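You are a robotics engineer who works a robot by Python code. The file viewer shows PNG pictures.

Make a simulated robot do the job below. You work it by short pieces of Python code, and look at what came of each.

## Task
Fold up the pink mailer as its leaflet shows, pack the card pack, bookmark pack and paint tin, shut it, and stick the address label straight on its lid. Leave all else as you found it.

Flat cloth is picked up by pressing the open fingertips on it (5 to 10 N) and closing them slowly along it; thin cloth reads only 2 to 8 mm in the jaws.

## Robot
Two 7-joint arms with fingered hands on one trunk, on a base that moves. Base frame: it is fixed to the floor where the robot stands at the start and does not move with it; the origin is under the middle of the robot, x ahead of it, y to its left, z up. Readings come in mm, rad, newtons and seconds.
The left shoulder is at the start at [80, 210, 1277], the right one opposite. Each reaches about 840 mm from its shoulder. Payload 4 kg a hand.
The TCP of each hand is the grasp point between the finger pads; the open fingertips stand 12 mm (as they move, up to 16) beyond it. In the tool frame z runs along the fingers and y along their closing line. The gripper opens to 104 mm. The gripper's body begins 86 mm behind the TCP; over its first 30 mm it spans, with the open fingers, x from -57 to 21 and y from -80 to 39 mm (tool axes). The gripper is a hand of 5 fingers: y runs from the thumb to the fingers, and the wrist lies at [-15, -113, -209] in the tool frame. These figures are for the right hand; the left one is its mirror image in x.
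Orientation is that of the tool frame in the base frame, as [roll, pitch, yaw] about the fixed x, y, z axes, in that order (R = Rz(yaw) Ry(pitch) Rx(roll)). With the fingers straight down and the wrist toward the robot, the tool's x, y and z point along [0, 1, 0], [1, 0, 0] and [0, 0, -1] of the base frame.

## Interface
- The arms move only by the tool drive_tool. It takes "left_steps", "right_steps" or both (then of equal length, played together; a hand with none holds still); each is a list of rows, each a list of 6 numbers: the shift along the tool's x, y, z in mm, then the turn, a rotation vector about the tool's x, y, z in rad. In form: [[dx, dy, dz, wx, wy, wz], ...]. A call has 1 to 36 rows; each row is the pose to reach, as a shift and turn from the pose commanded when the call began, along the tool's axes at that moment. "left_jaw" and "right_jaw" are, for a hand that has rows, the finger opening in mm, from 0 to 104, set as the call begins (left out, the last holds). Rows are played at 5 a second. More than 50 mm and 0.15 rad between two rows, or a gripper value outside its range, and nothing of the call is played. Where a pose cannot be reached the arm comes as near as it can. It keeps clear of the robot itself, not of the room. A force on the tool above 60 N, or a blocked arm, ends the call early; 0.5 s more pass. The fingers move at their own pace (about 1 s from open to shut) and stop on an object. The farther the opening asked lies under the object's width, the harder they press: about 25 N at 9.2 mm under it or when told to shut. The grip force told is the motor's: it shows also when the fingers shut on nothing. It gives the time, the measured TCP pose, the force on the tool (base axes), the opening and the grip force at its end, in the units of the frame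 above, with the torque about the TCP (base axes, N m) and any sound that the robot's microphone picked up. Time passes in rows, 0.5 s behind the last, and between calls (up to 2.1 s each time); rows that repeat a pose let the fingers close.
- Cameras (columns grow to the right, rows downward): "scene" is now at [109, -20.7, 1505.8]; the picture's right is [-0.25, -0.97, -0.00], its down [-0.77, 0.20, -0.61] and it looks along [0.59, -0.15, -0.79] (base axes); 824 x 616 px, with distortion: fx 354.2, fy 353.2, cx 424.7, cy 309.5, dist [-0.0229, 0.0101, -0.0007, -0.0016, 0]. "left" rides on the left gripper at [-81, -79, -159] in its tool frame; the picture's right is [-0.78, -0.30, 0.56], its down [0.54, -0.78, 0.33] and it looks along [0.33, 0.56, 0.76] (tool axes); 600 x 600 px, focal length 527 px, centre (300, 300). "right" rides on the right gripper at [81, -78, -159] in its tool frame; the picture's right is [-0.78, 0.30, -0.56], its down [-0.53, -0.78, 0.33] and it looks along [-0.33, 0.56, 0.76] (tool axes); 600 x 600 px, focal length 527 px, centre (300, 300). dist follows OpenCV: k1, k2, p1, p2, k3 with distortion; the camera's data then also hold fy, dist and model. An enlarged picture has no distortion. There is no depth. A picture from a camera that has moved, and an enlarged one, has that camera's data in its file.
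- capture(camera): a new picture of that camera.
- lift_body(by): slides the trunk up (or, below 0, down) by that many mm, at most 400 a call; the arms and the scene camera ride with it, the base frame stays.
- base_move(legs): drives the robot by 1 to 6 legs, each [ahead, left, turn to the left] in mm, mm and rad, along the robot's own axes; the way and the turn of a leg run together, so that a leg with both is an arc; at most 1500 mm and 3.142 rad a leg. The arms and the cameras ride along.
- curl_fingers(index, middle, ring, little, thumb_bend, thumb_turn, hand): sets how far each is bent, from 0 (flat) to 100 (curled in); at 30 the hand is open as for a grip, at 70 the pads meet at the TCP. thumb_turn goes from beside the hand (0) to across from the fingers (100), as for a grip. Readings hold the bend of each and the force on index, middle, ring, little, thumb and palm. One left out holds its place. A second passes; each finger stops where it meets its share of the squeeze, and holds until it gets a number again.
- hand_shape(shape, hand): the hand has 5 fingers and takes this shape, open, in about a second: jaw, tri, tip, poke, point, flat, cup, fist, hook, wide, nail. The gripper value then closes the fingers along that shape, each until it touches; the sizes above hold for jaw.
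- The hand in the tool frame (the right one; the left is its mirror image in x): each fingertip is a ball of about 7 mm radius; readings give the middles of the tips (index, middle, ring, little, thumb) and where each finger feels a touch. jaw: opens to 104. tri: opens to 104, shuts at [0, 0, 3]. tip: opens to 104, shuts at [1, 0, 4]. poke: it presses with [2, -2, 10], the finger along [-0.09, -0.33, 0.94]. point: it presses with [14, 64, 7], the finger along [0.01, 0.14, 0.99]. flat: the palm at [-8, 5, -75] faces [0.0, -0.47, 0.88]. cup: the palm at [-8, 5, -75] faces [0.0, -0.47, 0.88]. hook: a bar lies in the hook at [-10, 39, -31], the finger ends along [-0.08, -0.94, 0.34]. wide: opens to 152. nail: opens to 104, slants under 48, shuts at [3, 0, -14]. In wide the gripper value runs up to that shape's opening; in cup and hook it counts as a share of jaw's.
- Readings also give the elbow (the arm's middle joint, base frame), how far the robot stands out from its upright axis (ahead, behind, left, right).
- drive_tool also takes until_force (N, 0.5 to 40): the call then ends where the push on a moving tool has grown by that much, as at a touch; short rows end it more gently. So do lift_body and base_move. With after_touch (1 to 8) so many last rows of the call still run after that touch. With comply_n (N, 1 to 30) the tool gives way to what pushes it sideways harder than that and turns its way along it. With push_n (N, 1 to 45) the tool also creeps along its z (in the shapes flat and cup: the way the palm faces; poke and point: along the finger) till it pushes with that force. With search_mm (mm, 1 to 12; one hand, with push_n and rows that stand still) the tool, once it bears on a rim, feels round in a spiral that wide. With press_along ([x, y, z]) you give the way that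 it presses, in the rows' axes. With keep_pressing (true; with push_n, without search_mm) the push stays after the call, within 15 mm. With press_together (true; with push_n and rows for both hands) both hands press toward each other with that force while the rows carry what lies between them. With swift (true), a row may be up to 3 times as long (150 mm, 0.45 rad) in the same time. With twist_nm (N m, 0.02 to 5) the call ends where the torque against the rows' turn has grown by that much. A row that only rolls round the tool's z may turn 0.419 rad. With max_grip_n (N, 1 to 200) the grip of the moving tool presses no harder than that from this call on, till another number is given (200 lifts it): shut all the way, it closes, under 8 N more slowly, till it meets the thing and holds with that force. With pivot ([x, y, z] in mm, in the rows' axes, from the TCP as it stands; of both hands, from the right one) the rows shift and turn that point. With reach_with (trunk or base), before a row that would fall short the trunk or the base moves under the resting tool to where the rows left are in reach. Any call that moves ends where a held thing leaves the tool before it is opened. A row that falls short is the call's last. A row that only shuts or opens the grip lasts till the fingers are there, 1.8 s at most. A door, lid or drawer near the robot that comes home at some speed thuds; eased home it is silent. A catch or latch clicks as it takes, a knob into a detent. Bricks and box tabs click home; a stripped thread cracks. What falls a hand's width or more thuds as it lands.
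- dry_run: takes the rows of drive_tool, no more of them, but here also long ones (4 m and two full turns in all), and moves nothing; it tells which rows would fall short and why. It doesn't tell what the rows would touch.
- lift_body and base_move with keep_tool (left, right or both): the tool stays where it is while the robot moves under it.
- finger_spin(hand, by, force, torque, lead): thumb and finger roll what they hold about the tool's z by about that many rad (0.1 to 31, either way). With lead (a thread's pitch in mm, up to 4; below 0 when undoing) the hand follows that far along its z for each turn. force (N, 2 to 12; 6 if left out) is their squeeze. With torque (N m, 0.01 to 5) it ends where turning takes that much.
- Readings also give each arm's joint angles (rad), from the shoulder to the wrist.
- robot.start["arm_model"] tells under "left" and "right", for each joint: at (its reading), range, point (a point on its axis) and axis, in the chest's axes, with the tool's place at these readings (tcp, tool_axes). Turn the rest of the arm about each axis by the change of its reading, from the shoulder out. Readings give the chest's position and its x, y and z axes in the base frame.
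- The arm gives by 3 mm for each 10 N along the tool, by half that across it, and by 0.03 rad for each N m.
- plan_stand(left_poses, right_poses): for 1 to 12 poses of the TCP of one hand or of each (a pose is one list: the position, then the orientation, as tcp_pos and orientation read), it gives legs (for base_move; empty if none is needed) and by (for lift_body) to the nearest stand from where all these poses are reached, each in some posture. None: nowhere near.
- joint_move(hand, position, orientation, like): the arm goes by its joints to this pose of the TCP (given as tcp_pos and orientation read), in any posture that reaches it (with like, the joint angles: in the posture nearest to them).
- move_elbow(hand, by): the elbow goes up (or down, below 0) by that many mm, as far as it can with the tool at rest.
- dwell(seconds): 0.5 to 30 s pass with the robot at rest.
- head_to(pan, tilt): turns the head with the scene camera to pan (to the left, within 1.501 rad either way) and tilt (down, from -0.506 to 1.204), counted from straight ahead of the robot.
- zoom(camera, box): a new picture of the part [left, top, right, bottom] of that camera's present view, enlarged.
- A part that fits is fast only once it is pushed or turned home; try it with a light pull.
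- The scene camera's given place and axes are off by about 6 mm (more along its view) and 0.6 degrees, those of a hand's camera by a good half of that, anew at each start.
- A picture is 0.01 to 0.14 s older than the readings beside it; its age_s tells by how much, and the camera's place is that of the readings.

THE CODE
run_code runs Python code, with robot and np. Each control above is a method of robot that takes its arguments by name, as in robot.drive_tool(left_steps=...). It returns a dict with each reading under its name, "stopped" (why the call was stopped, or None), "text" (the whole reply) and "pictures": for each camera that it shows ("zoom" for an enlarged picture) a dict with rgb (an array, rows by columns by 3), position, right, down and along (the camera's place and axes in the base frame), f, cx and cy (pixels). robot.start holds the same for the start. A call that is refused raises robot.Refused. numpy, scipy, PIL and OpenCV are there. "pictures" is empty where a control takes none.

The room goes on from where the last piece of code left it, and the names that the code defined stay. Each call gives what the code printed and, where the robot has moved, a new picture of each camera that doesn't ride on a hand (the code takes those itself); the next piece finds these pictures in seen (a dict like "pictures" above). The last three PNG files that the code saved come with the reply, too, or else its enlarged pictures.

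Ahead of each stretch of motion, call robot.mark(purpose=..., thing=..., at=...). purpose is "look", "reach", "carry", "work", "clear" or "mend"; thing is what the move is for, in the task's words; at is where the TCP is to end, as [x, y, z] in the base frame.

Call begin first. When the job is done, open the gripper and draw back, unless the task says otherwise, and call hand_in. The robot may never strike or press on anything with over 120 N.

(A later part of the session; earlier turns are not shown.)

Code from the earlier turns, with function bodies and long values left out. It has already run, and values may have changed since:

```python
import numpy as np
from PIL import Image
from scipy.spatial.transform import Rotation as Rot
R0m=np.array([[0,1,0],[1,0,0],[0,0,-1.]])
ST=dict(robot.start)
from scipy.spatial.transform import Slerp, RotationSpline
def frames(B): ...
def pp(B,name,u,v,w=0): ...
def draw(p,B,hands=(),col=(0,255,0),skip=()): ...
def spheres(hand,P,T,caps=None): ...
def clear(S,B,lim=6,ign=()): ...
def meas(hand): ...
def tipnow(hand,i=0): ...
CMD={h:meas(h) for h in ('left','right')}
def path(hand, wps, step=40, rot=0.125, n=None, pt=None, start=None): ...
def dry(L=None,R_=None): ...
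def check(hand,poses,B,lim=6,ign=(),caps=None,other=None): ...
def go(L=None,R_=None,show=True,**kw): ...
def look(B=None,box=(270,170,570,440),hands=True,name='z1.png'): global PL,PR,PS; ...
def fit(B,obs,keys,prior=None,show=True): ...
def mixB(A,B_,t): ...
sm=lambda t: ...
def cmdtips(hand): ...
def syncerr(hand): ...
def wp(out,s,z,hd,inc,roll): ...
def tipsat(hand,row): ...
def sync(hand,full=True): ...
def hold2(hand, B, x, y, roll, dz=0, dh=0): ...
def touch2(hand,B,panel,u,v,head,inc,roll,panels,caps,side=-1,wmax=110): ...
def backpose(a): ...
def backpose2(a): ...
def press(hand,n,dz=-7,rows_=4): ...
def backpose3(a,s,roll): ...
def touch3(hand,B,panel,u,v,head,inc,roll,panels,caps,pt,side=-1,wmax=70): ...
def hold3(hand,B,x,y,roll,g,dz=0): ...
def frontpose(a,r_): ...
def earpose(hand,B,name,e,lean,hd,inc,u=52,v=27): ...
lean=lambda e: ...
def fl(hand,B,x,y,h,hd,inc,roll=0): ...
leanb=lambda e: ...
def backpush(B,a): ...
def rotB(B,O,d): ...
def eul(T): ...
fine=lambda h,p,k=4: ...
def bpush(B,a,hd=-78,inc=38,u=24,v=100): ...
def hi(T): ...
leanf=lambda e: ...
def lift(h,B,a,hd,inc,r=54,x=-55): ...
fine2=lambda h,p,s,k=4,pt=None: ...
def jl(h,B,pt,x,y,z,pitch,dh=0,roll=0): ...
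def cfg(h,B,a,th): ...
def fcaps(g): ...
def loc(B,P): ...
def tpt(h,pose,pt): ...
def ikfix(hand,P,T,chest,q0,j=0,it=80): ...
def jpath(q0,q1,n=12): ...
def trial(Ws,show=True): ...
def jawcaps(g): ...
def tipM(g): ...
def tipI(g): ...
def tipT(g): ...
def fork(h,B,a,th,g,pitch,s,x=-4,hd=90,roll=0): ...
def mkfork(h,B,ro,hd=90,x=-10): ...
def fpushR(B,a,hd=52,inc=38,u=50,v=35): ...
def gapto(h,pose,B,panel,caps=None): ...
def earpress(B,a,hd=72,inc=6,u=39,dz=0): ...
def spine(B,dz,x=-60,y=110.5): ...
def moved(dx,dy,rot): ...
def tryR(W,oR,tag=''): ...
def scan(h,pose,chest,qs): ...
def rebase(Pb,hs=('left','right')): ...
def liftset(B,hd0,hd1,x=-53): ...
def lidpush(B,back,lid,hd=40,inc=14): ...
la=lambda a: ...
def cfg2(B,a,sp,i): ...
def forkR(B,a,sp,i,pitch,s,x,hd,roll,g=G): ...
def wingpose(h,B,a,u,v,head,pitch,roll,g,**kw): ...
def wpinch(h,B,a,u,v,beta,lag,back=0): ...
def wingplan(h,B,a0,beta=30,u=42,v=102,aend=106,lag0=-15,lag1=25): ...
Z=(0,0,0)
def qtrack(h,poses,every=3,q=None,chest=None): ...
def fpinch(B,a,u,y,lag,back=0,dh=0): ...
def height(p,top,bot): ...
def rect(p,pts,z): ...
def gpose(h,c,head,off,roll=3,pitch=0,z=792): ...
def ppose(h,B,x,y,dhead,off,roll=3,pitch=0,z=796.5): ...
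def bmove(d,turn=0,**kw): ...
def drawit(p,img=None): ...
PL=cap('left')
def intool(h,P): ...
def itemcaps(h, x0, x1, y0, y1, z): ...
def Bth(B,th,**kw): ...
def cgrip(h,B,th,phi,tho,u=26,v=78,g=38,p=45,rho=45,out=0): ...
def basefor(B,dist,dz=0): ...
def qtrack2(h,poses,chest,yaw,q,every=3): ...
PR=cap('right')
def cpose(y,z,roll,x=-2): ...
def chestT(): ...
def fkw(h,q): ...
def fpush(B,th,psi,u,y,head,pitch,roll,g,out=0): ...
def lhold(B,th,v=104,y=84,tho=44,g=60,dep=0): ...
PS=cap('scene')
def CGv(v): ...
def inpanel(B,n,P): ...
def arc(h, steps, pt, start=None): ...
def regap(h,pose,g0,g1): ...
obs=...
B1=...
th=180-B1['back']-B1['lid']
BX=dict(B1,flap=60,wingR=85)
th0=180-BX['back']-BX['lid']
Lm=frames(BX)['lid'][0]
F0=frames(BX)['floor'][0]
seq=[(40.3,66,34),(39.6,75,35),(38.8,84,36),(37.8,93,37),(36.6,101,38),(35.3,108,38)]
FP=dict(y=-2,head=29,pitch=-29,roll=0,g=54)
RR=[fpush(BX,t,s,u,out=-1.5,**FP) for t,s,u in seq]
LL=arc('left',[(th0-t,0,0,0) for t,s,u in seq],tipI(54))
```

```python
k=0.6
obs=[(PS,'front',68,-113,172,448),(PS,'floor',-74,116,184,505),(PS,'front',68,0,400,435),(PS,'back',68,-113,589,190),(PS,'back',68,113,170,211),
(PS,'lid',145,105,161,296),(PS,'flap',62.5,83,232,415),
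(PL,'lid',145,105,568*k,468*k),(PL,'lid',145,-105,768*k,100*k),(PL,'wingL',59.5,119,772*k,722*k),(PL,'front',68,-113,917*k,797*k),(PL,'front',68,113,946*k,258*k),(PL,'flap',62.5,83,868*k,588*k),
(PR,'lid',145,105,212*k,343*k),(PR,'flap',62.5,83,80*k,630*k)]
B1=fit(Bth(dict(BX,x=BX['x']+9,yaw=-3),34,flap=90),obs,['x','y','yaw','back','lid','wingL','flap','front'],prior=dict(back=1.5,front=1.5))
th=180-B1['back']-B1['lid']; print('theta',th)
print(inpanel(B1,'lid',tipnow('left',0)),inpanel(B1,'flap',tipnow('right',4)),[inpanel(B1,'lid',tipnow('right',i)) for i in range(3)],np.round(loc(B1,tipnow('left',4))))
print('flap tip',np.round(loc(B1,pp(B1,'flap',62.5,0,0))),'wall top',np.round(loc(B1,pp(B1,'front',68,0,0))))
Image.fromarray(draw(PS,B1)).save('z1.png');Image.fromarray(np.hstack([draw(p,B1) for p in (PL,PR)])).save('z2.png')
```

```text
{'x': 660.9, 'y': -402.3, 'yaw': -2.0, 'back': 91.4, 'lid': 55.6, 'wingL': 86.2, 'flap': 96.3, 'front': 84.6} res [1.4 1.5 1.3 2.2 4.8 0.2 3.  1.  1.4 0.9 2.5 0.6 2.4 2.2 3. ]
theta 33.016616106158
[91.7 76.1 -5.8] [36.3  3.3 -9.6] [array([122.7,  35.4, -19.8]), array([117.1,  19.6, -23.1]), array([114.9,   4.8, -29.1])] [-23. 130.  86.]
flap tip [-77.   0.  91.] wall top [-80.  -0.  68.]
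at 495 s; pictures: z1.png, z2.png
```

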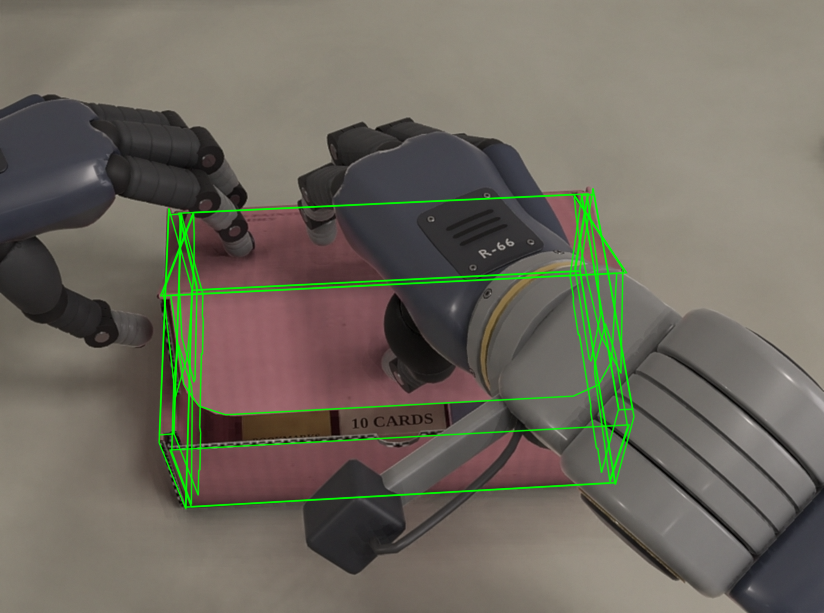

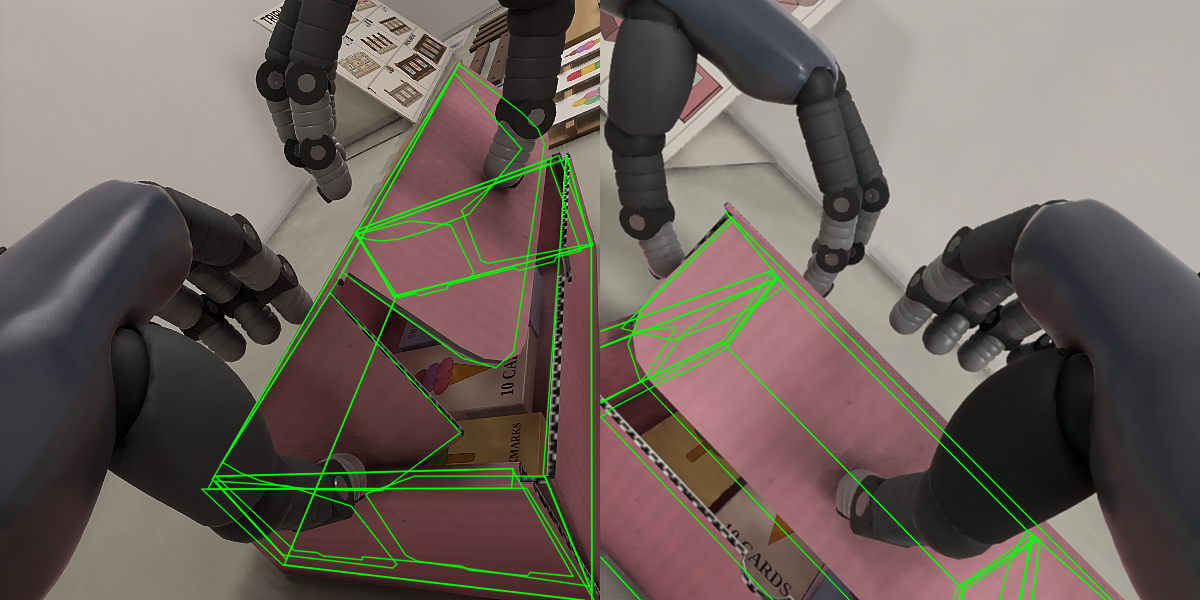

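```python
BX=B1; th0=180-BX['back']-BX['lid']
Lm=frames(BX)['lid'][0]; HO,HA=Lm[:3,3],Lm[:3,1]; F0=frames(BX)['floor'][0]; exL,eyL=F0[:3,0],F0[:3,1]
def twopt(B,th,psi,u,yt,v,wi,g,T0,wt=-9):
    Bb=Bth(B,th,flap=psi); Fm=frames(Bb); Ct=(Fm['flap'][0]@[u,yt,wt,1])[:3]; Ci=(Fm['lid'][0]@[v,yt,wi,1])[:3]
    dv=np.array(tipI(g))-np.array(tipT(g)); lat=np.sqrt(max(0,dv@dv-(Ci-Ct)@(Ci-Ct))); Ci=Ci+Fm['lid'][0][:3,1]*lat
    a=T0@dv; b=Ci-Ct; ax=np.cross(a,b); R_=Rot.from_rotvec(ax/np.linalg.norm(ax)*np.arctan2(np.linalg.norm(ax),a@b)).as_matrix(); T=R_@T0
    return (Ct-T@np.array(tipT(g)),T),lat
T0=CMD['right'][1]
for g in (54,48,44,40):
    p,lat=twopt(BX,32,96,35,2,124,-6,g,T0); print(g,round(lat,1),np.round(p[0]),np.round(Rot.from_matrix(p[1]@R0m.T).as_euler('ZXY',degrees=True)))
print(np.round(tipnow('right',0)-tpt('right',meas('right'),tipI(54)),1),np.round(tipnow('right',4)-tpt('right',meas('right'),tipT(54)),1))
```

```text
54 48.6 [ 611. -377.  915.] [ 38.  -7. -19.]
48 39.6 [ 611. -381.  915.] [ 32.  -5. -21.]
44 32.9 [ 610. -385.  914.] [ 27.  -3. -22.]
40 25.0 [ 610. -389.  914.] [ 21.   0. -24.]
[ 0.7  0.4 -0. ] [-1.1 -0.3 -0.2]
at 495 s; pictures: none, as the robot has not moved
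```

```python
g=46
c=CMD['right']; c1=(c[0]+c[1]@(np.array(tipT(54))-np.array(tipT(g))),c[1])
seq=[(32.7,96.5,35.5,124,-12),(32,97,35,124,-6),(31,101,35,123.5,-6),(30,105,35,122.5,-6),(29,109,35,121.5,-6)]
RR=[c1]+[twopt(BX,t,s,u,2,v,w,g,T0)[0] for t,s,u,v,w in seq]
print([np.round(p[0]).tolist() for p in RR])
check('right',RR[1:],[Bth(BX,s[0],flap=s[1]) for s in seq],lim=12,caps=jawcaps(g),other=CMD['left']+(jawcaps(54),))
robot.mark(purpose='work',thing='front flap of the pink mailer lid',at=list(map(float,RR[-1][0])))
r=go(None,RR,right_jaw=g)
look(Bth(BX,29,flap=108),(320,175,520,343))
```

```text
[[611.0, -386.0, 918.0], [612.0, -388.0, 918.0], [611.0, -383.0, 914.0], [611.0, -382.0, 911.0], [611.0, -382.0, 908.0], [612.0, -382.0, 905.0]]
right 5 rows; near: {('tip', 'lid'): (-2.6, 1), ('ttip', 'flap'): (-0.3, 0), ('fing', 'lid'): (11.2, 4)} ('other hand', (27, 'fing', 'fing', 4))
Traceback (most recent call last):
  File "code261", line 8, in <module>
    r=go(None,RR,right_jaw=g)
  File "code21", line 10, in go
    r=upd(robot.drive_tool(**args(L,R_),**kw),show)
          ~~~~~~~~~~~~~~~~^^^^^^^^^^^^^^^^^^^
Refused: row 3 steps farther than a row can; nothing moved
at 495 s; pictures: scene
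```

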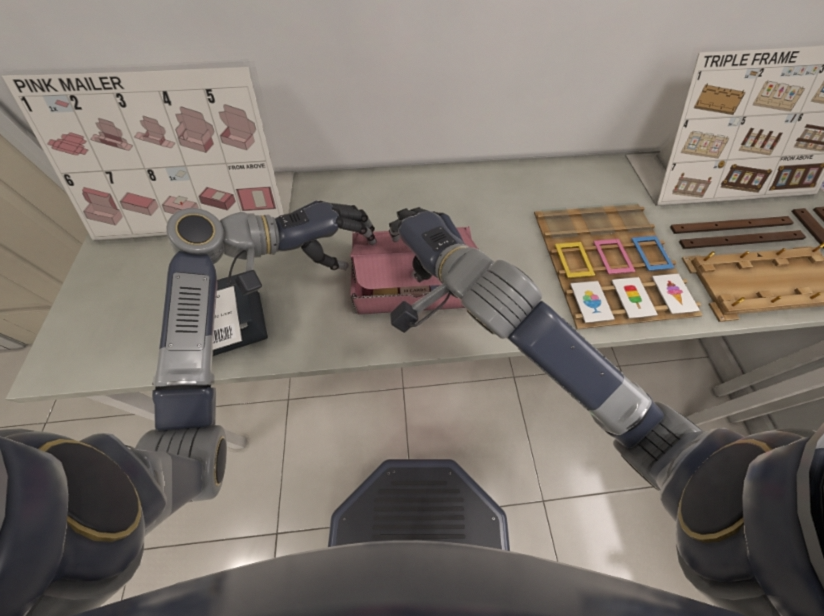

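```python
ps=[twopt(BX,t,s,u,2,v,w,g,T0)[0] for t,s,u,v,w in seq[1:]]
RR=[c1]+path('right',[ps[0]],n=2,pt=tipT(g),start=c1)+ps[1:]
print([np.round(Rot.from_matrix(p[1]@R0m.T).as_euler('ZXY',degrees=True)).tolist() for p in RR])
r=go(None,RR,right_jaw=g)
look(Bth(BX,29,flap=108),(320,175,520,343))
```

```text
[[23.0, 0.0, -29.0], [27.0, -2.0, -26.0], [30.0, -4.0, -22.0], [32.0, -5.0, -24.0], [33.0, -5.0, -26.0], [35.0, -6.0, -27.0]]
t 496.8 stopped: None
left [654.5, -296.1, 890.3] [2.575, 0.11, 0.37] F [0.3, -0.9, -0.5] gap 53.3 ff [0.0, 0.0, 0.1, 0.0, 0.0, 0.0]
right [612.5, -384.0, 906.9] [2.67, 0.105, 2.173] F [-0.3, -0.6, 1.5] gap 44.2 ff [2.5, 0.0, 0.1, 0.1, 2.7, 0.0]
  > right_touch: [[6.9, 26.6, 7.4], -, -, -, [-4.0, -30.3, 10.6]]
  > right joints allow a turn about the tool's z of: [4.014, -0.698]
  right tip [ 632.  -361.3  916.8] err 3.0 q [0.79, 0.62, -1.54, 1.98, 0.25, -0.86, 0.31]
at 497 s; pictures: scene, z1.png, z2.png
```

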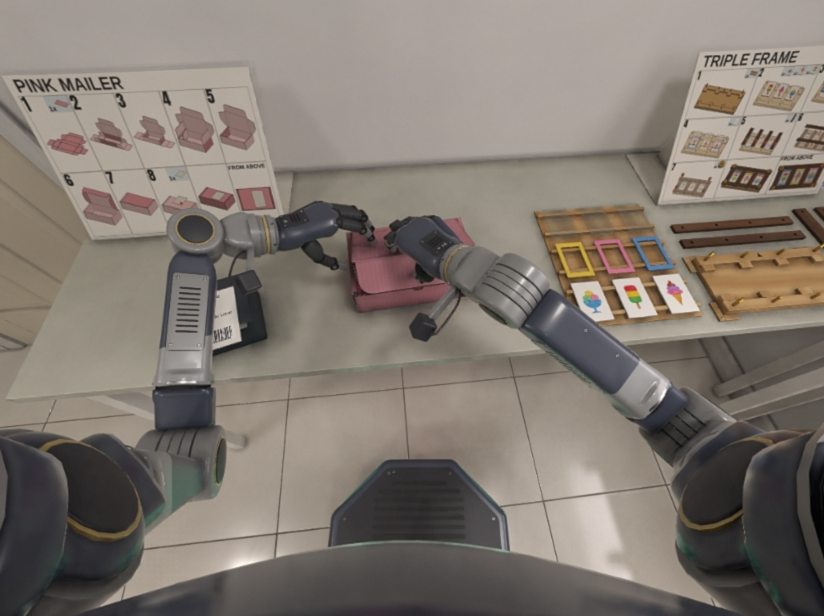

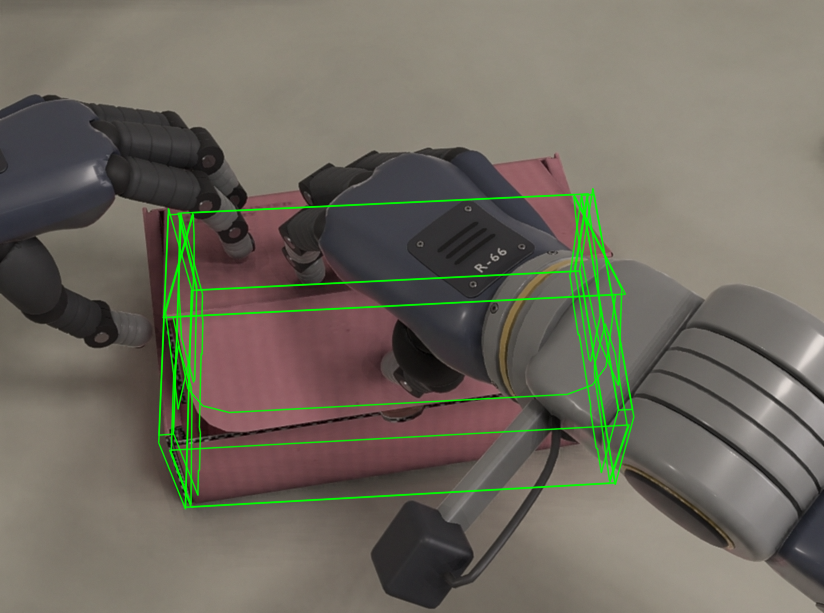

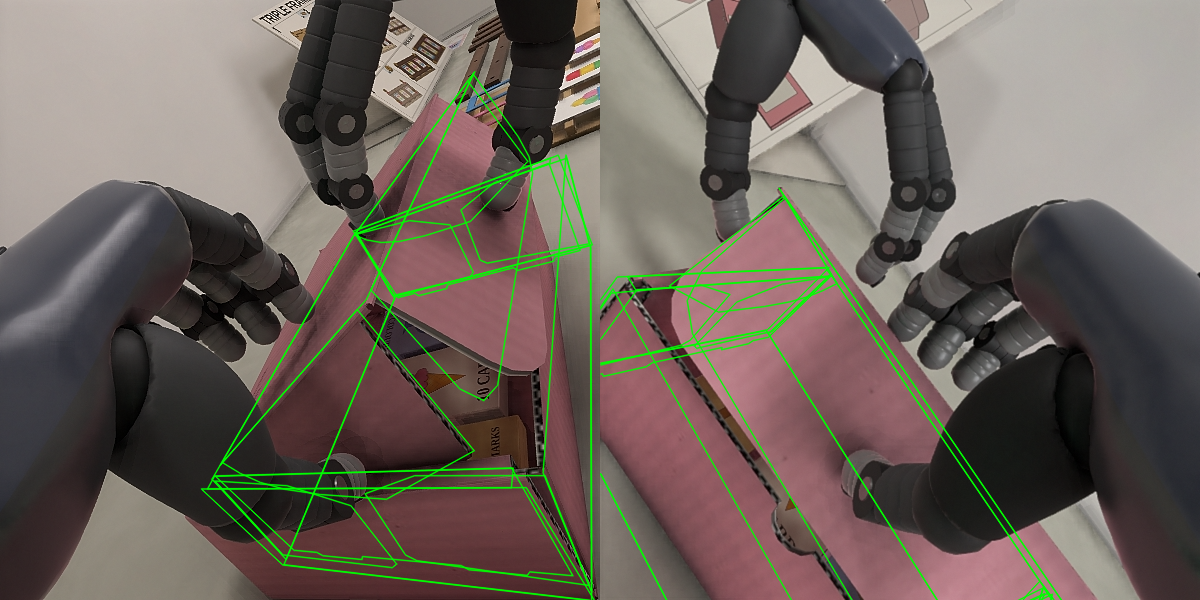

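```python
Image.fromarray(PS['rgb']).save('z1.png');Image.fromarray(PL['rgb']).resize((1000,1000)).save('z2.png');Image.fromarray(PR['rgb']).resize((1000,1000)).save('z3.png')
```

```text
at 497 s; pictures: z1.png, z2.png, z3.png
```

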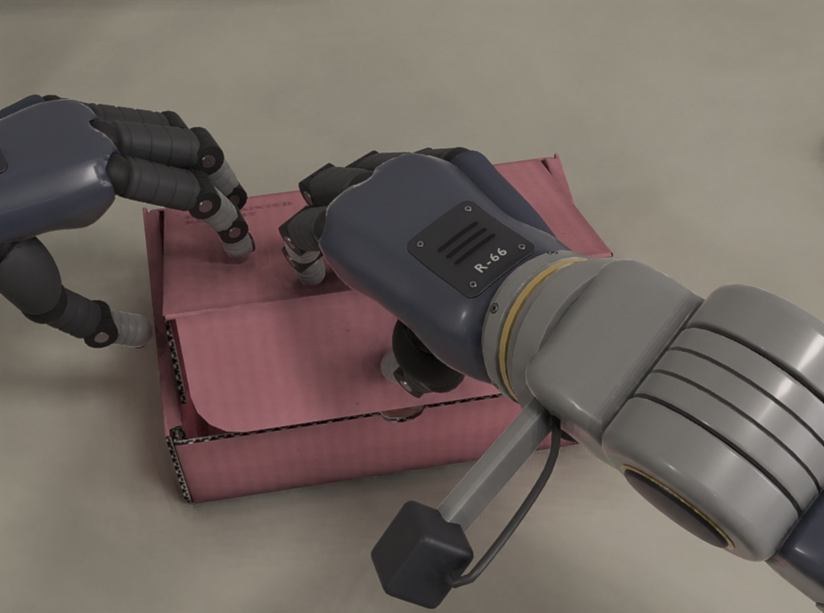

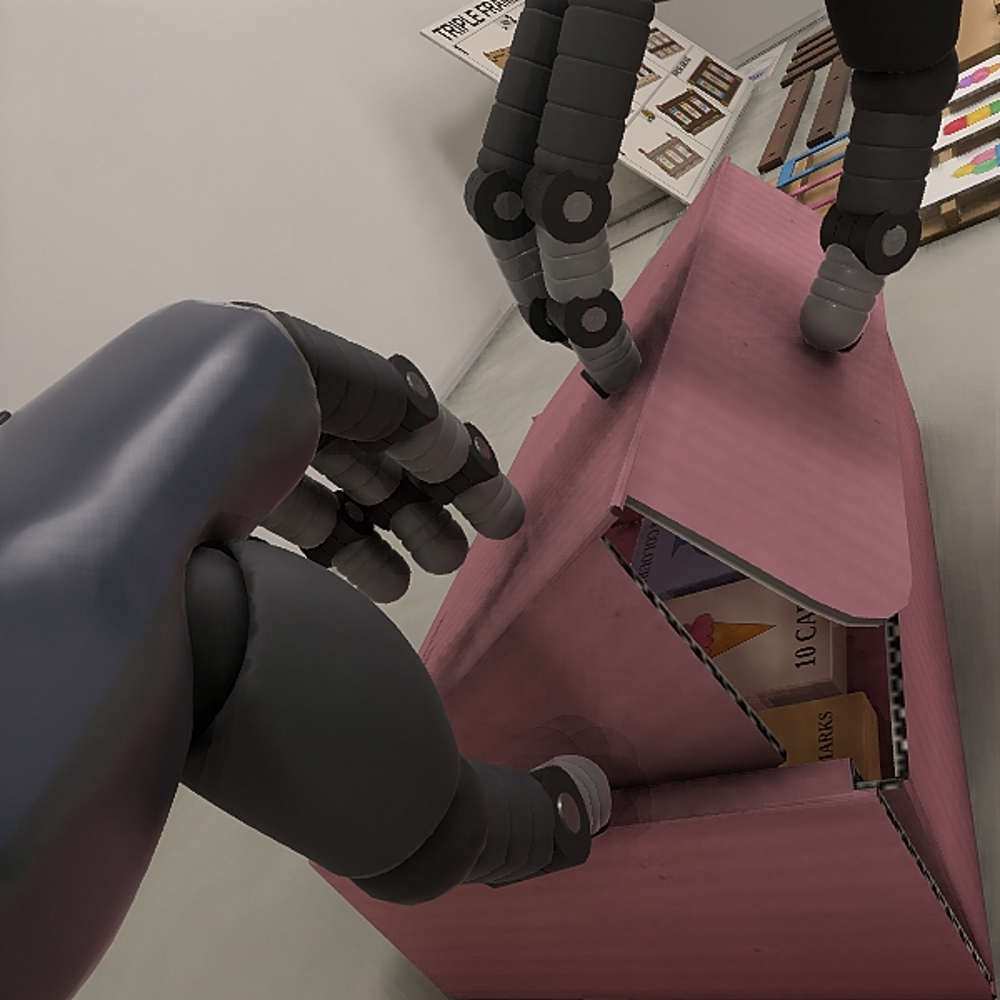

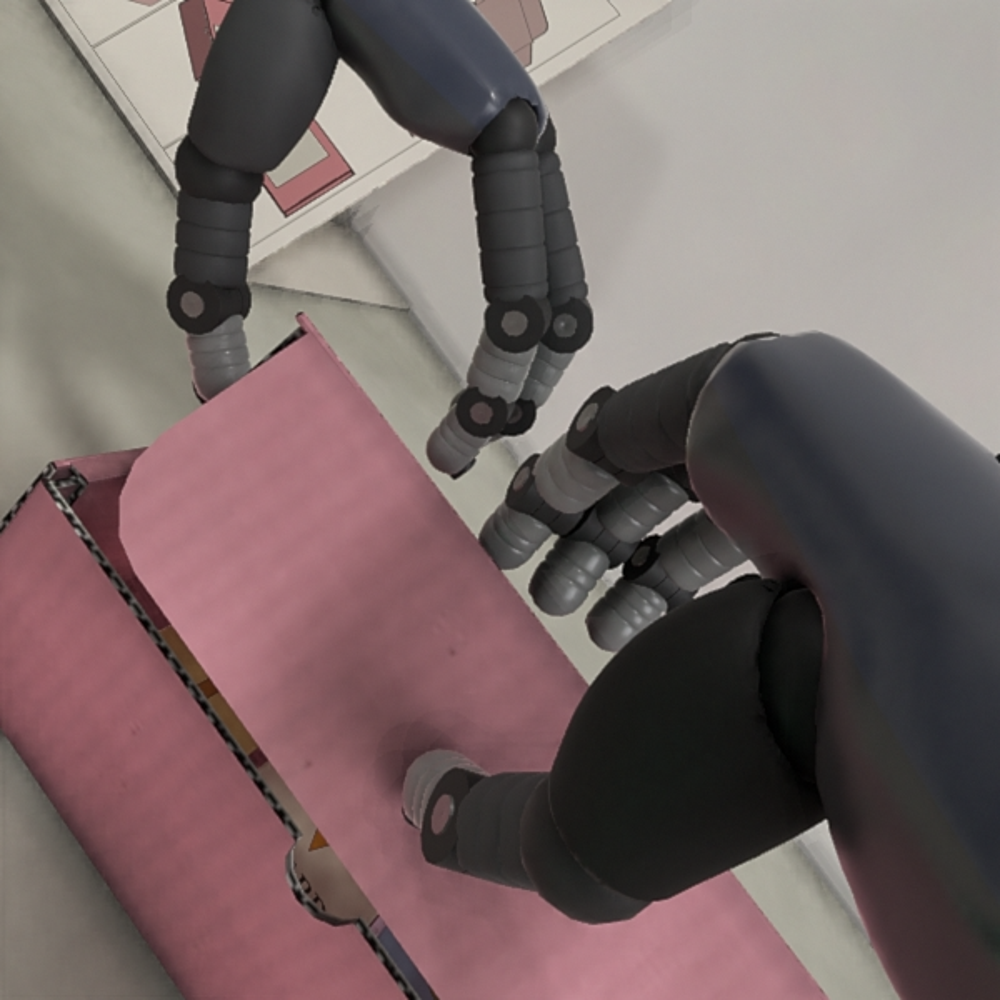

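```python
obs=[(PS,'front',68,-113,175,443),(PS,'floor',-74,116,190,501),(PS,'front',68,0,402,411),(PS,'back',68,-113,556,156),(PS,'back',68,113,147,210),
(PS,'lid',145,105,165,317),(PS,'lid',145,-105,611,255),(PS,'flap',62.5,83,238,432),
(PL,'lid',145,105,616*k,510*k),(PL,'lid',145,-105,727*k,158*k),(PL,'wingL',59.5,119,783*k,760*k),(PL,'front',68,-113,901*k,783*k),(PL,'flap',62.5,83,908*k,605*k),
(PR,'lid',145,105,302*k,316*k),(PR,'flap',62.5,83,135*k,570*k),(PR,'front',68,-113,52*k,485*k),(PR,'front',68,0,328*k,880*k)]
B1=fit(Bth(dict(BX,x=BX['x']+9,yaw=3),29,flap=88),obs,['x','y','yaw','back','lid','wingL','flap','front'],prior=dict(back=1.5,front=1.5))
th=180-B1['back']-B1['lid']; print('theta',th)
print(inpanel(B1,'lid',tipnow('left',0)),inpanel(B1,'flap',tipnow('right',4)),[inpanel(B1,'lid',tipnow('right',i)) for i in range(3)],np.round(loc(B1,tipnow('left',4))))
print('flap tip',np.round(loc(B1,pp(B1,'flap',62.5,0,0))),'wall top',np.round(loc(B1,pp(B1,'front',68,0,0))))
Image.fromarray(draw(PS,B1)).save('z1.png');Image.fromarray(np.hstack([draw(p,B1) for p in (PL,PR)])).save('z2.png')
```

```text
{'x': 676.9, 'y': -395.9, 'yaw': 4.4, 'back': 92.3, 'lid': 59.8, 'wingL': 85.7, 'flap': 87.5, 'front': 84.9} res [0.1 0.6 1.  2.2 3.1 0.4 1.4 1.6 1.5 1.5 0.3 3.5 2.5 1.7 3.4 2.5 2. ]
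theta 27.903745452676645
[ 96.9  70.5 -10.7] [ 37.1   3.6 -10.2] [array([131. ,  37.9,  -5.1]), array([126.3,  21.3,  -8.7]), array([123.7,   6.2, -14.6])] [-25. 126.  86.]
flap tip [-89.   0.  82.] wall top [-80.  -0.  68.]
at 497 s; pictures: z1.png, z2.png
```

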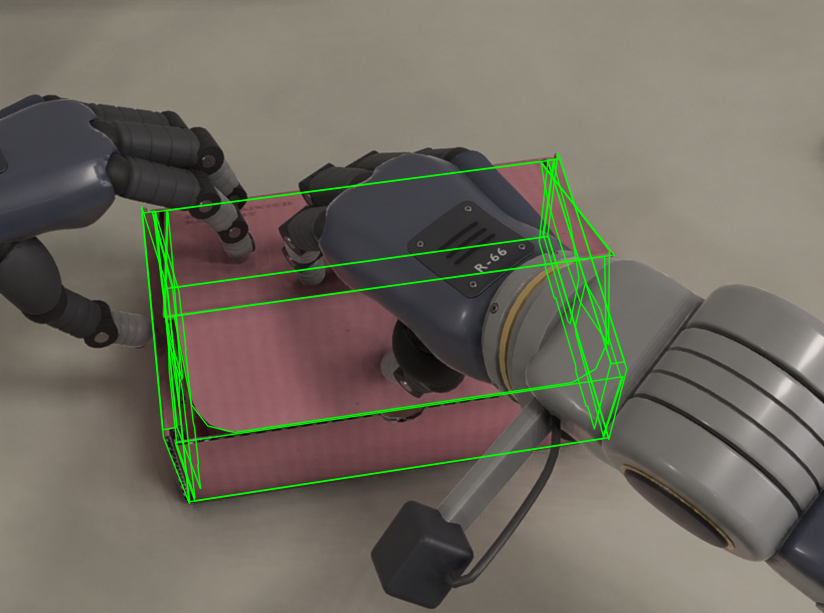

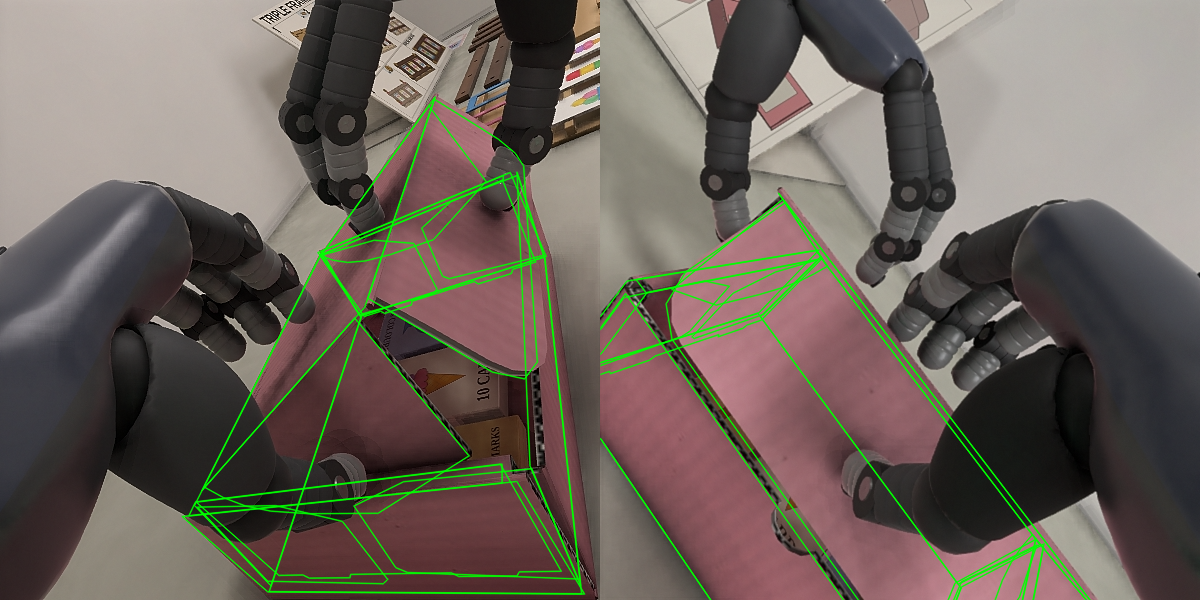

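```python
BX=dict(B1,back=91.3,lid=B1['lid']+0.8,wingR=86); th0=180-BX['back']-BX['lid']
F0=frames(BX)['floor'][0]; exL,eyL=F0[:3,0],F0[:3,1]
gL=76
def stop(x,z,roll=22,y=-22): return jl('left',BX,tipI(gL),x,y,z,-2,3.5,roll)
sP=stop(82,48)
print([np.round(loc(BX,tpt('left',sP,p)),1) for p in (tipI(gL),tipT(gL))])
c=CMD['left']; sl=Slerp([0,1],Rot.from_matrix([c[1],sP[1]]))
w1=(c[0]+exL*18+eyL*10+[0,0,16],sl(0.2).as_matrix())
w2=(pp(BX,'floor',80,62,108),sl(0.7).as_matrix())
LL=path('left',[w1,w2,stop(102,78),stop(92,52),sP],step=24,pt=Z)
check('left',LL,BX,lim=10,caps=jawcaps(gL),other=CMD['right']+(jawcaps(46),)); dry(LL,None); print(clear(spheres('left',*sP,jawcaps(gL)),BX,14))
```

```text
[array([ 82., -22.,  48.]), array([94.1, 68.4, 47.9])]
left 9 rows; near: {('tip', 'back'): (-2.8, 8), ('fing', 'back'): (-8.0, 8), ('ttip', 'back'): (1.4, 8), ('thumb', 'back'): (-2.3, 8), ('tip', 'lid'): (5.9, 8), ('fing', 'lid'): (-7.9, 8), ('ttip', 'lid'): (2.3, 8), ('thumb', 'lid'): (-2.4, 8)} ('other hand', (38, 'fing', 'fing', 0))
every row is in reach
left fingertips at the last pose, as now bent (base frame): [[760.0, -400.0, 830.0], [776.0, -400.0, 837.0], [789.0, -400.0, 846.0], [799.0, -401.0, 864.0], [765.0, -332.0, 831.0]]
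{('tip', 'back'): -2.8, ('fing', 'back'): -8.0, ('ttip', 'back'): 1.4, ('thumb', 'back'): -2.3, ('tip', 'lid'): 5.9, ('fing', 'lid'): -7.9, ('ttip', 'lid'): 2.3, ('thumb', 'lid'): -2.4}
at 497 s; pictures: scene
```

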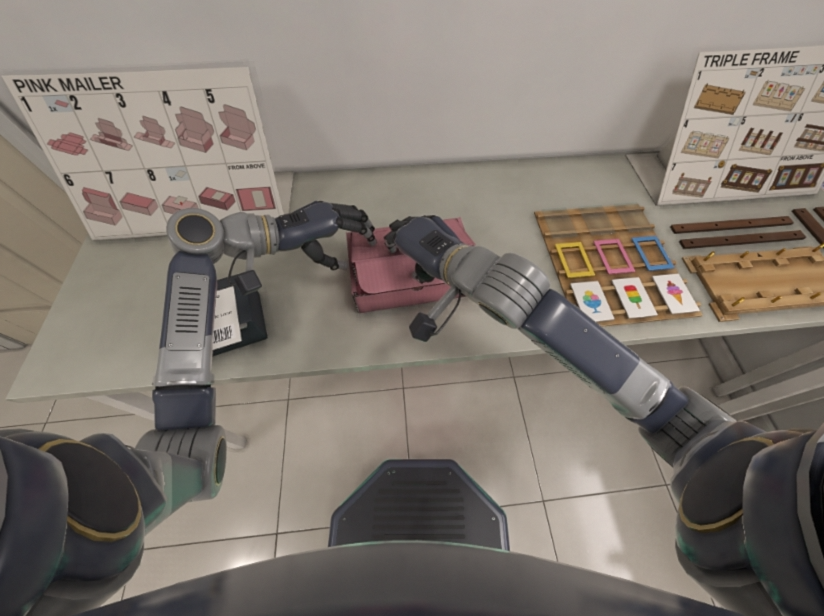

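```python
def stop(x,z,roll=3,y=-22,dh=-3): return jl('left',BX,tipI(gL),x,y,z,-2,dh,roll)
for dh in (-1,-2,-3,-4):
    print(dh,clear(spheres('left',*stop(85,50,dh=dh),jawcaps(gL)),BX,8))
sP=stop(84,50,dh=-2)
sl=Slerp([0,1],Rot.from_matrix([c[1],sP[1]]))
w1=(c[0]+exL*18+eyL*10+[0,0,16],sl(0.2).as_matrix())
w2=(pp(BX,'floor',80,62,108),sl(0.7).as_matrix())
LL=path('left',[w1,w2,stop(101,78,dh=-2),stop(94,53,dh=-2),sP],step=22,pt=Z)
check('left',LL,BX,lim=10,caps=jawcaps(gL),other=CMD['right']+(jawcaps(46),)); dry(LL,None); qtrack2('left',LL,np.array(ST['chest position']),-6.4,ST['left_joint angles'],4)
```

```text
-1 {('tip', 'back'): 3.3, ('fing', 'back'): 1.1, ('ttip', 'back'): 3.4, ('thumb', 'back'): 1.4, ('tip', 'lid'): 7.5, ('fing', 'lid'): 1.6, ('ttip', 'lid'): 3.8, ('thumb', 'lid'): 1.8}
-2 {('tip', 'back'): 3.4, ('fing', 'back'): 1.2, ('ttip', 'back'): 1.8, ('thumb', 'back'): -0.2, ('tip', 'lid'): 7.6, ('fing', 'lid'): 1.7, ('ttip', 'lid'): 2.3, ('thumb', 'lid'): 0.3}
-3 {('tip', 'back'): 3.4, ('fing', 'back'): 1.3, ('ttip', 'back'): 0.2, ('thumb', 'back'): -1.8, ('tip', 'lid'): 7.6, ('fing', 'lid'): 1.8, ('ttip', 'lid'): 0.7, ('thumb', 'lid'): -1.3}
-4 {('tip', 'back'): 3.5, ('fing', 'back'): 1.4, ('ttip', 'back'): -1.3, ('thumb', 'back'): -3.3, ('tip', 'lid'): 7.6, ('fing', 'lid'): 1.9, ('ttip', 'lid'): -0.9, ('thumb', 'lid'): -2.9}
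left 10 rows; near: {('tip', 'back'): (2.4, 9), ('fing', 'back'): (0.2, 9), ('ttip', 'back'): (0.8, 9), ('thumb', 'back'): (-1.2, 9), ('tip', 'lid'): (6.8, 9), ('fing', 'lid'): (0.7, 9), ('ttip', 'lid'): (1.3, 9), ('thumb', 'lid'): (-0.7, 9)} ('other hand', (39, 'fing', 'fing', 0))
every row is in reach
left fingertips at the last pose, as now bent (base frame): [[760.0, -400.0, 832.0], [777.0, -398.0, 833.0], [793.0, -396.0, 838.0], [808.0, -396.0, 851.0], [759.0, -332.0, 831.0]]
0 [ 0.8  0.6 -0.7  1.5  1.4 -1.4 -1. ] e 0 0.00 m 0.64 elbow [ 183.  326. -256.] wrist [ 458.  314. -135.]
4 [ 0.5  1.  -0.9  1.1  1.4 -1.3 -1. ] e 0 0.00 m 0.73 elbow [ 282.  342. -177.] wrist [559. 255. -99.]
8 [ 0.2  1.1 -0.9  0.7  1.4 -1.2 -1.1] e 0 0.00 m 0.65 elbow [ 334.  285. -137.] wrist [ 615.  178. -118.]
9 [ 0.2  1.1 -0.9  0.8  1.4 -1.2 -1.1] e 0 0.00 m 0.74 elbow [ 325.  292. -151.] wrist [ 601.  175. -130.]
at 497 s; pictures: scene
```

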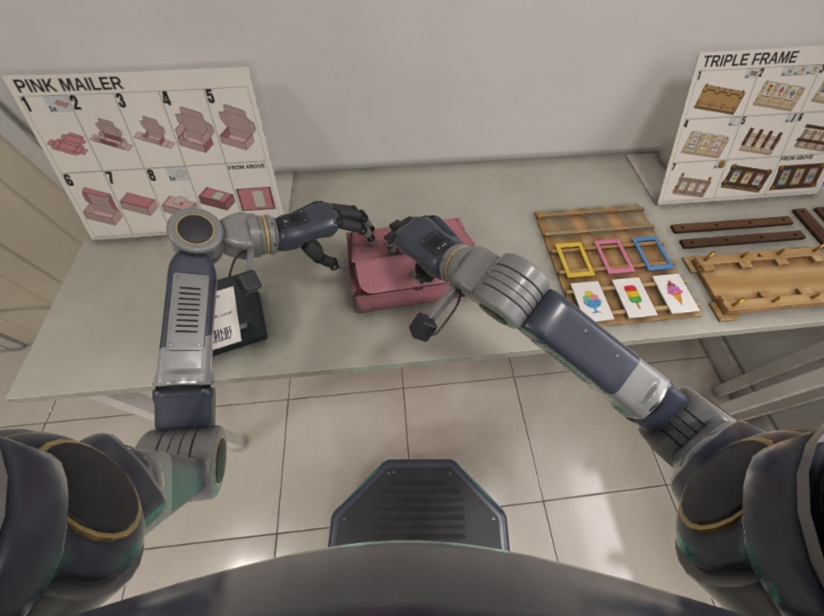

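```python
sP=stop(82,50,dh=-1)
LL=path('left',[w1,w2,stop(101,78,dh=-1),stop(94,53,dh=-1),stop(85,50,dh=-1)],step=22,pt=Z)+[sP]
robot.mark(purpose='mend',thing='pink mailer (stop behind its back wall)',at=list(map(float,sP[0])))
r=go(LL,None,left_jaw=gL)
look(BX,(320,160,520,328))
```

```text
t 499.5 stopped: None
left [762.3, -365.1, 835.5] [3.103, -0.051, 0.093] F [1.2, -0.8, 0.2] gap 74.4 ff [0.3, 0.0, 0.1, 0.0, 0.0, 0.0]
right [611.3, -382.9, 905.0] [2.67, 0.103, 2.172] F [-0.4, -0.5, 3.1] gap 41.5 ff [1.0, 0.0, 0.1, 0.0, 2.1, 0.0]
  > left_touch: [[-15.4, 47.6, -12.2], -, -, -, -]
  > right_touch: [[8.0, 25.0, 7.9], -, -, -, [-4.3, -30.8, 11.0]]
  > left joints allow a turn about the tool's z of: [0.524, -1.92]
  left tip [ 761.  -410.5  833.4] err 1.1 q [0.23, 1.04, -0.83, 0.79, 1.28, -1.26, -1.14]
at 499 s; pictures: scene, z1.png, z2.png
```

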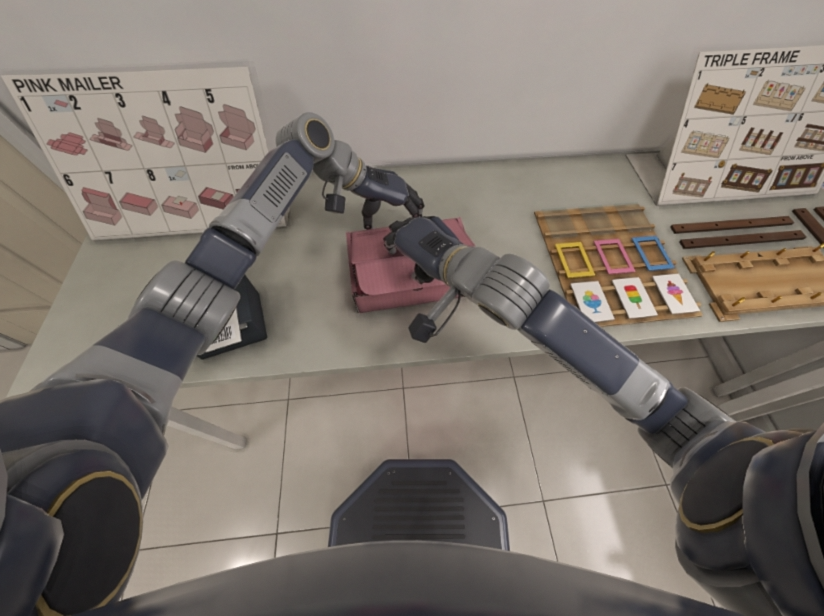

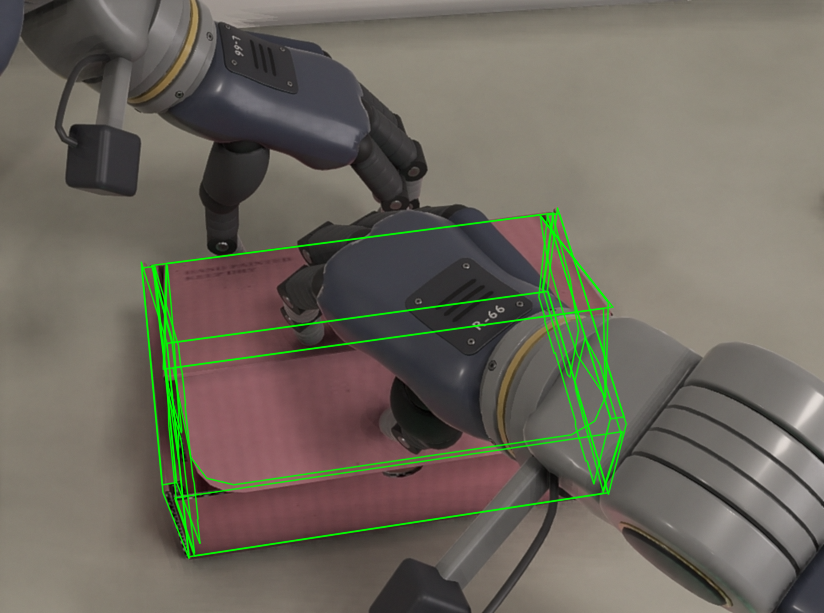

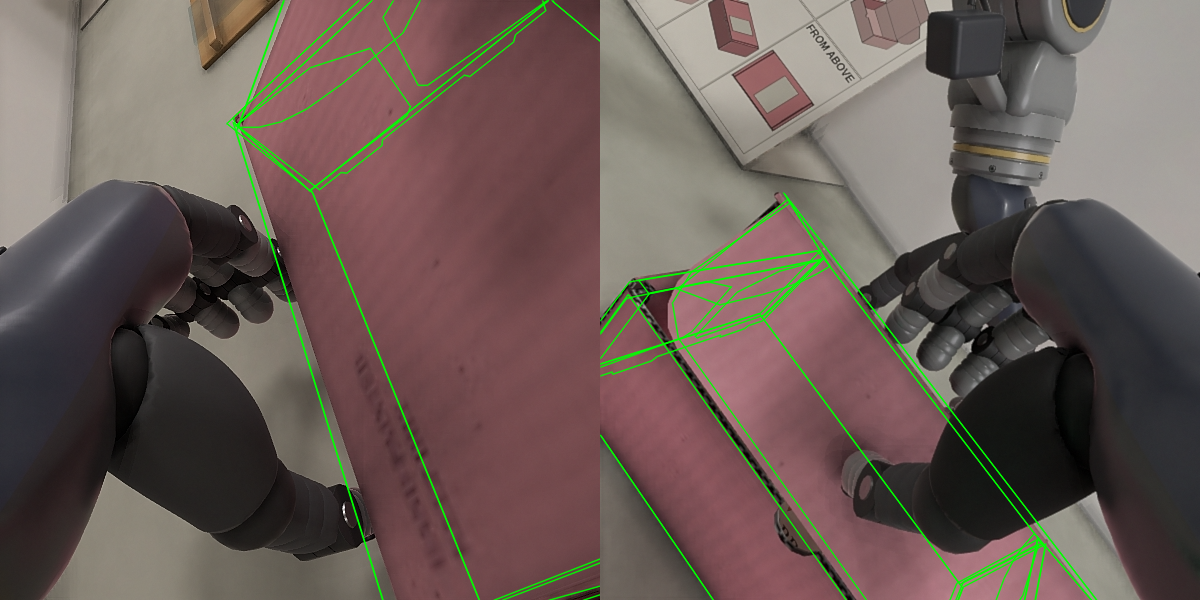

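```python
print(inpanel(BX,'flap',tipnow('right',4)),meas('right')[0]-CMD['right'][0])
def ct(th,psi,u): return (frames(Bth(BX,th,flap=psi))['flap'][0]@[u,0,-9,1])[:3]
c=CMD['right']; C0=ct(27,86,37)
RR=[(c[0]+ct(t,s,37)-C0+exL*e,c[1]) for t,s,e in ((28,92,1),(28.7,98,2),(28.7,104,2),(28.5,109,2))]
print([np.round((p[0]-c[0])@F0[:3,:3],1).tolist() for p in RR])
robot.mark(purpose='work',thing='front flap of the pink mailer lid',at=list(map(float,RR[-1][0])))
r=go(None,RR)
look(Bth(BX,28.5,flap=108),(320,160,520,328))
```

```text
[ 40.6   4.8 -11. ] [-0.8 -1.4 -0.2]
[[4.6, -0.0, 0.0], [9.3, -0.0, -0.5], [12.7, 0.0, -2.6], [15.6, 0.0, -4.6]]
t 500.8 stopped: None
left [762.5, -365.3, 835.9] [3.101, -0.047, 0.095] F [1.5, 0.1, -0.4] gap 74.9 ff [2.3, 0.0, 0.0, 0.0, 0.0, 0.0]
right [627.5, -380.3, 902.4] [2.668, 0.104, 2.174] F [-3.1, -0.8, 3.1] gap 42.1 ff [0.4, 0.0, 0.0, 0.0, 4.3, 0.1]
  > left_touch: [[-12.7, 48.3, -11.9], -, -, -, -]
  > right_touch: [[8.3, 22.7, 8.6], -, -, -, [-2.9, -29.9, 9.1]]
  > right joints allow a turn about the tool's z of: [4.014, -0.698]
  right tip [ 645.2 -359.5  911.4] err 1.8 q [0.74, 0.65, -1.51, 1.92, 0.26, -0.83, 0.33]
at 501 s; pictures: scene, z1.png, z2.png
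```

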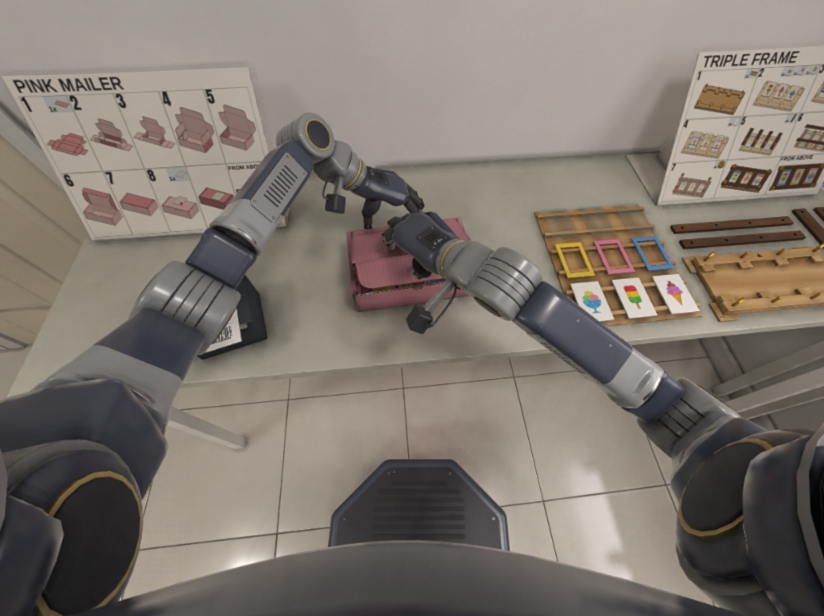

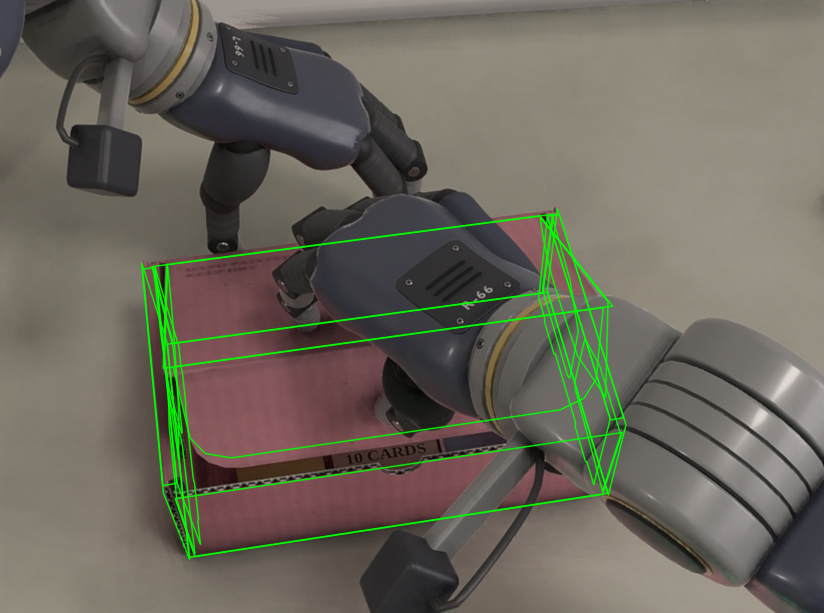

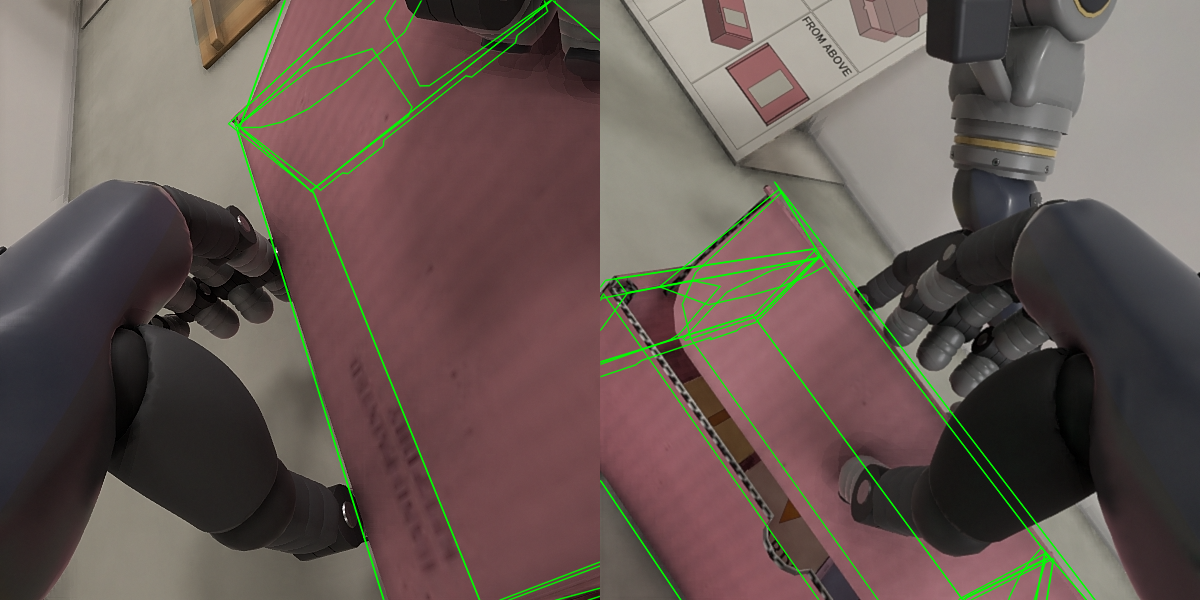

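```python
obs=[(PS,'front',68,-113,175,496),(PS,'floor',-74,116,190,554),(PS,'front',68,0,402,464),(PS,'back',68,-113,556,210),(PS,'back',68,113,146,263),
(PS,'lid',145,105,165,371),(PS,'lid',145,-105,611,308),(PS,'flap',62.5,83,238,467),
(PR,'lid',145,105,168,188),(PR,'flap',62.5,83,84,342),(PR,'front',68,-113,20,286),(PR,'front',68,0,184,556)]
B1=fit(Bth(BX,27.5,flap=103),obs,['x','y','yaw','back','lid','flap','front'],prior=dict(back=1.5,front=1.5))
th=180-B1['back']-B1['lid']; print('theta',th)
print(inpanel(B1,'flap',tipnow('right',4)),[inpanel(B1,'lid',tipnow('right',i)) for i in range(3)])
print('flap tip',np.round(loc(B1,pp(B1,'flap',62.5,0,0))),'wall top',np.round(loc(B1,pp(B1,'front',68,0,0))))
Image.fromarray(draw(PS,B1)).save('z1.png');Image.fromarray(draw(PR,B1)).resize((1000,1000)).save('z2.png')
```

```text
{'x': 678.8, 'y': -395.9, 'yaw': 4.3, 'back': 90.8, 'lid': 62.0, 'flap': 102.7, 'front': 84.4} res [0.2 0.5 0.6 1.7 3.4 0.2 0.6 2.6 1.2 1.2 5.4 2.2]
theta 27.144038605185564
[35.2  5.7 -8.1] [array([119.9,  38.8,  -6.4]), array([113. ,  23.5, -10.7]), array([111.8,   6.3, -14.4])]
flap tip [-72.   0.  74.] wall top [-81.   0.  68.]
at 501 s; pictures: z1.png, z2.png
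```

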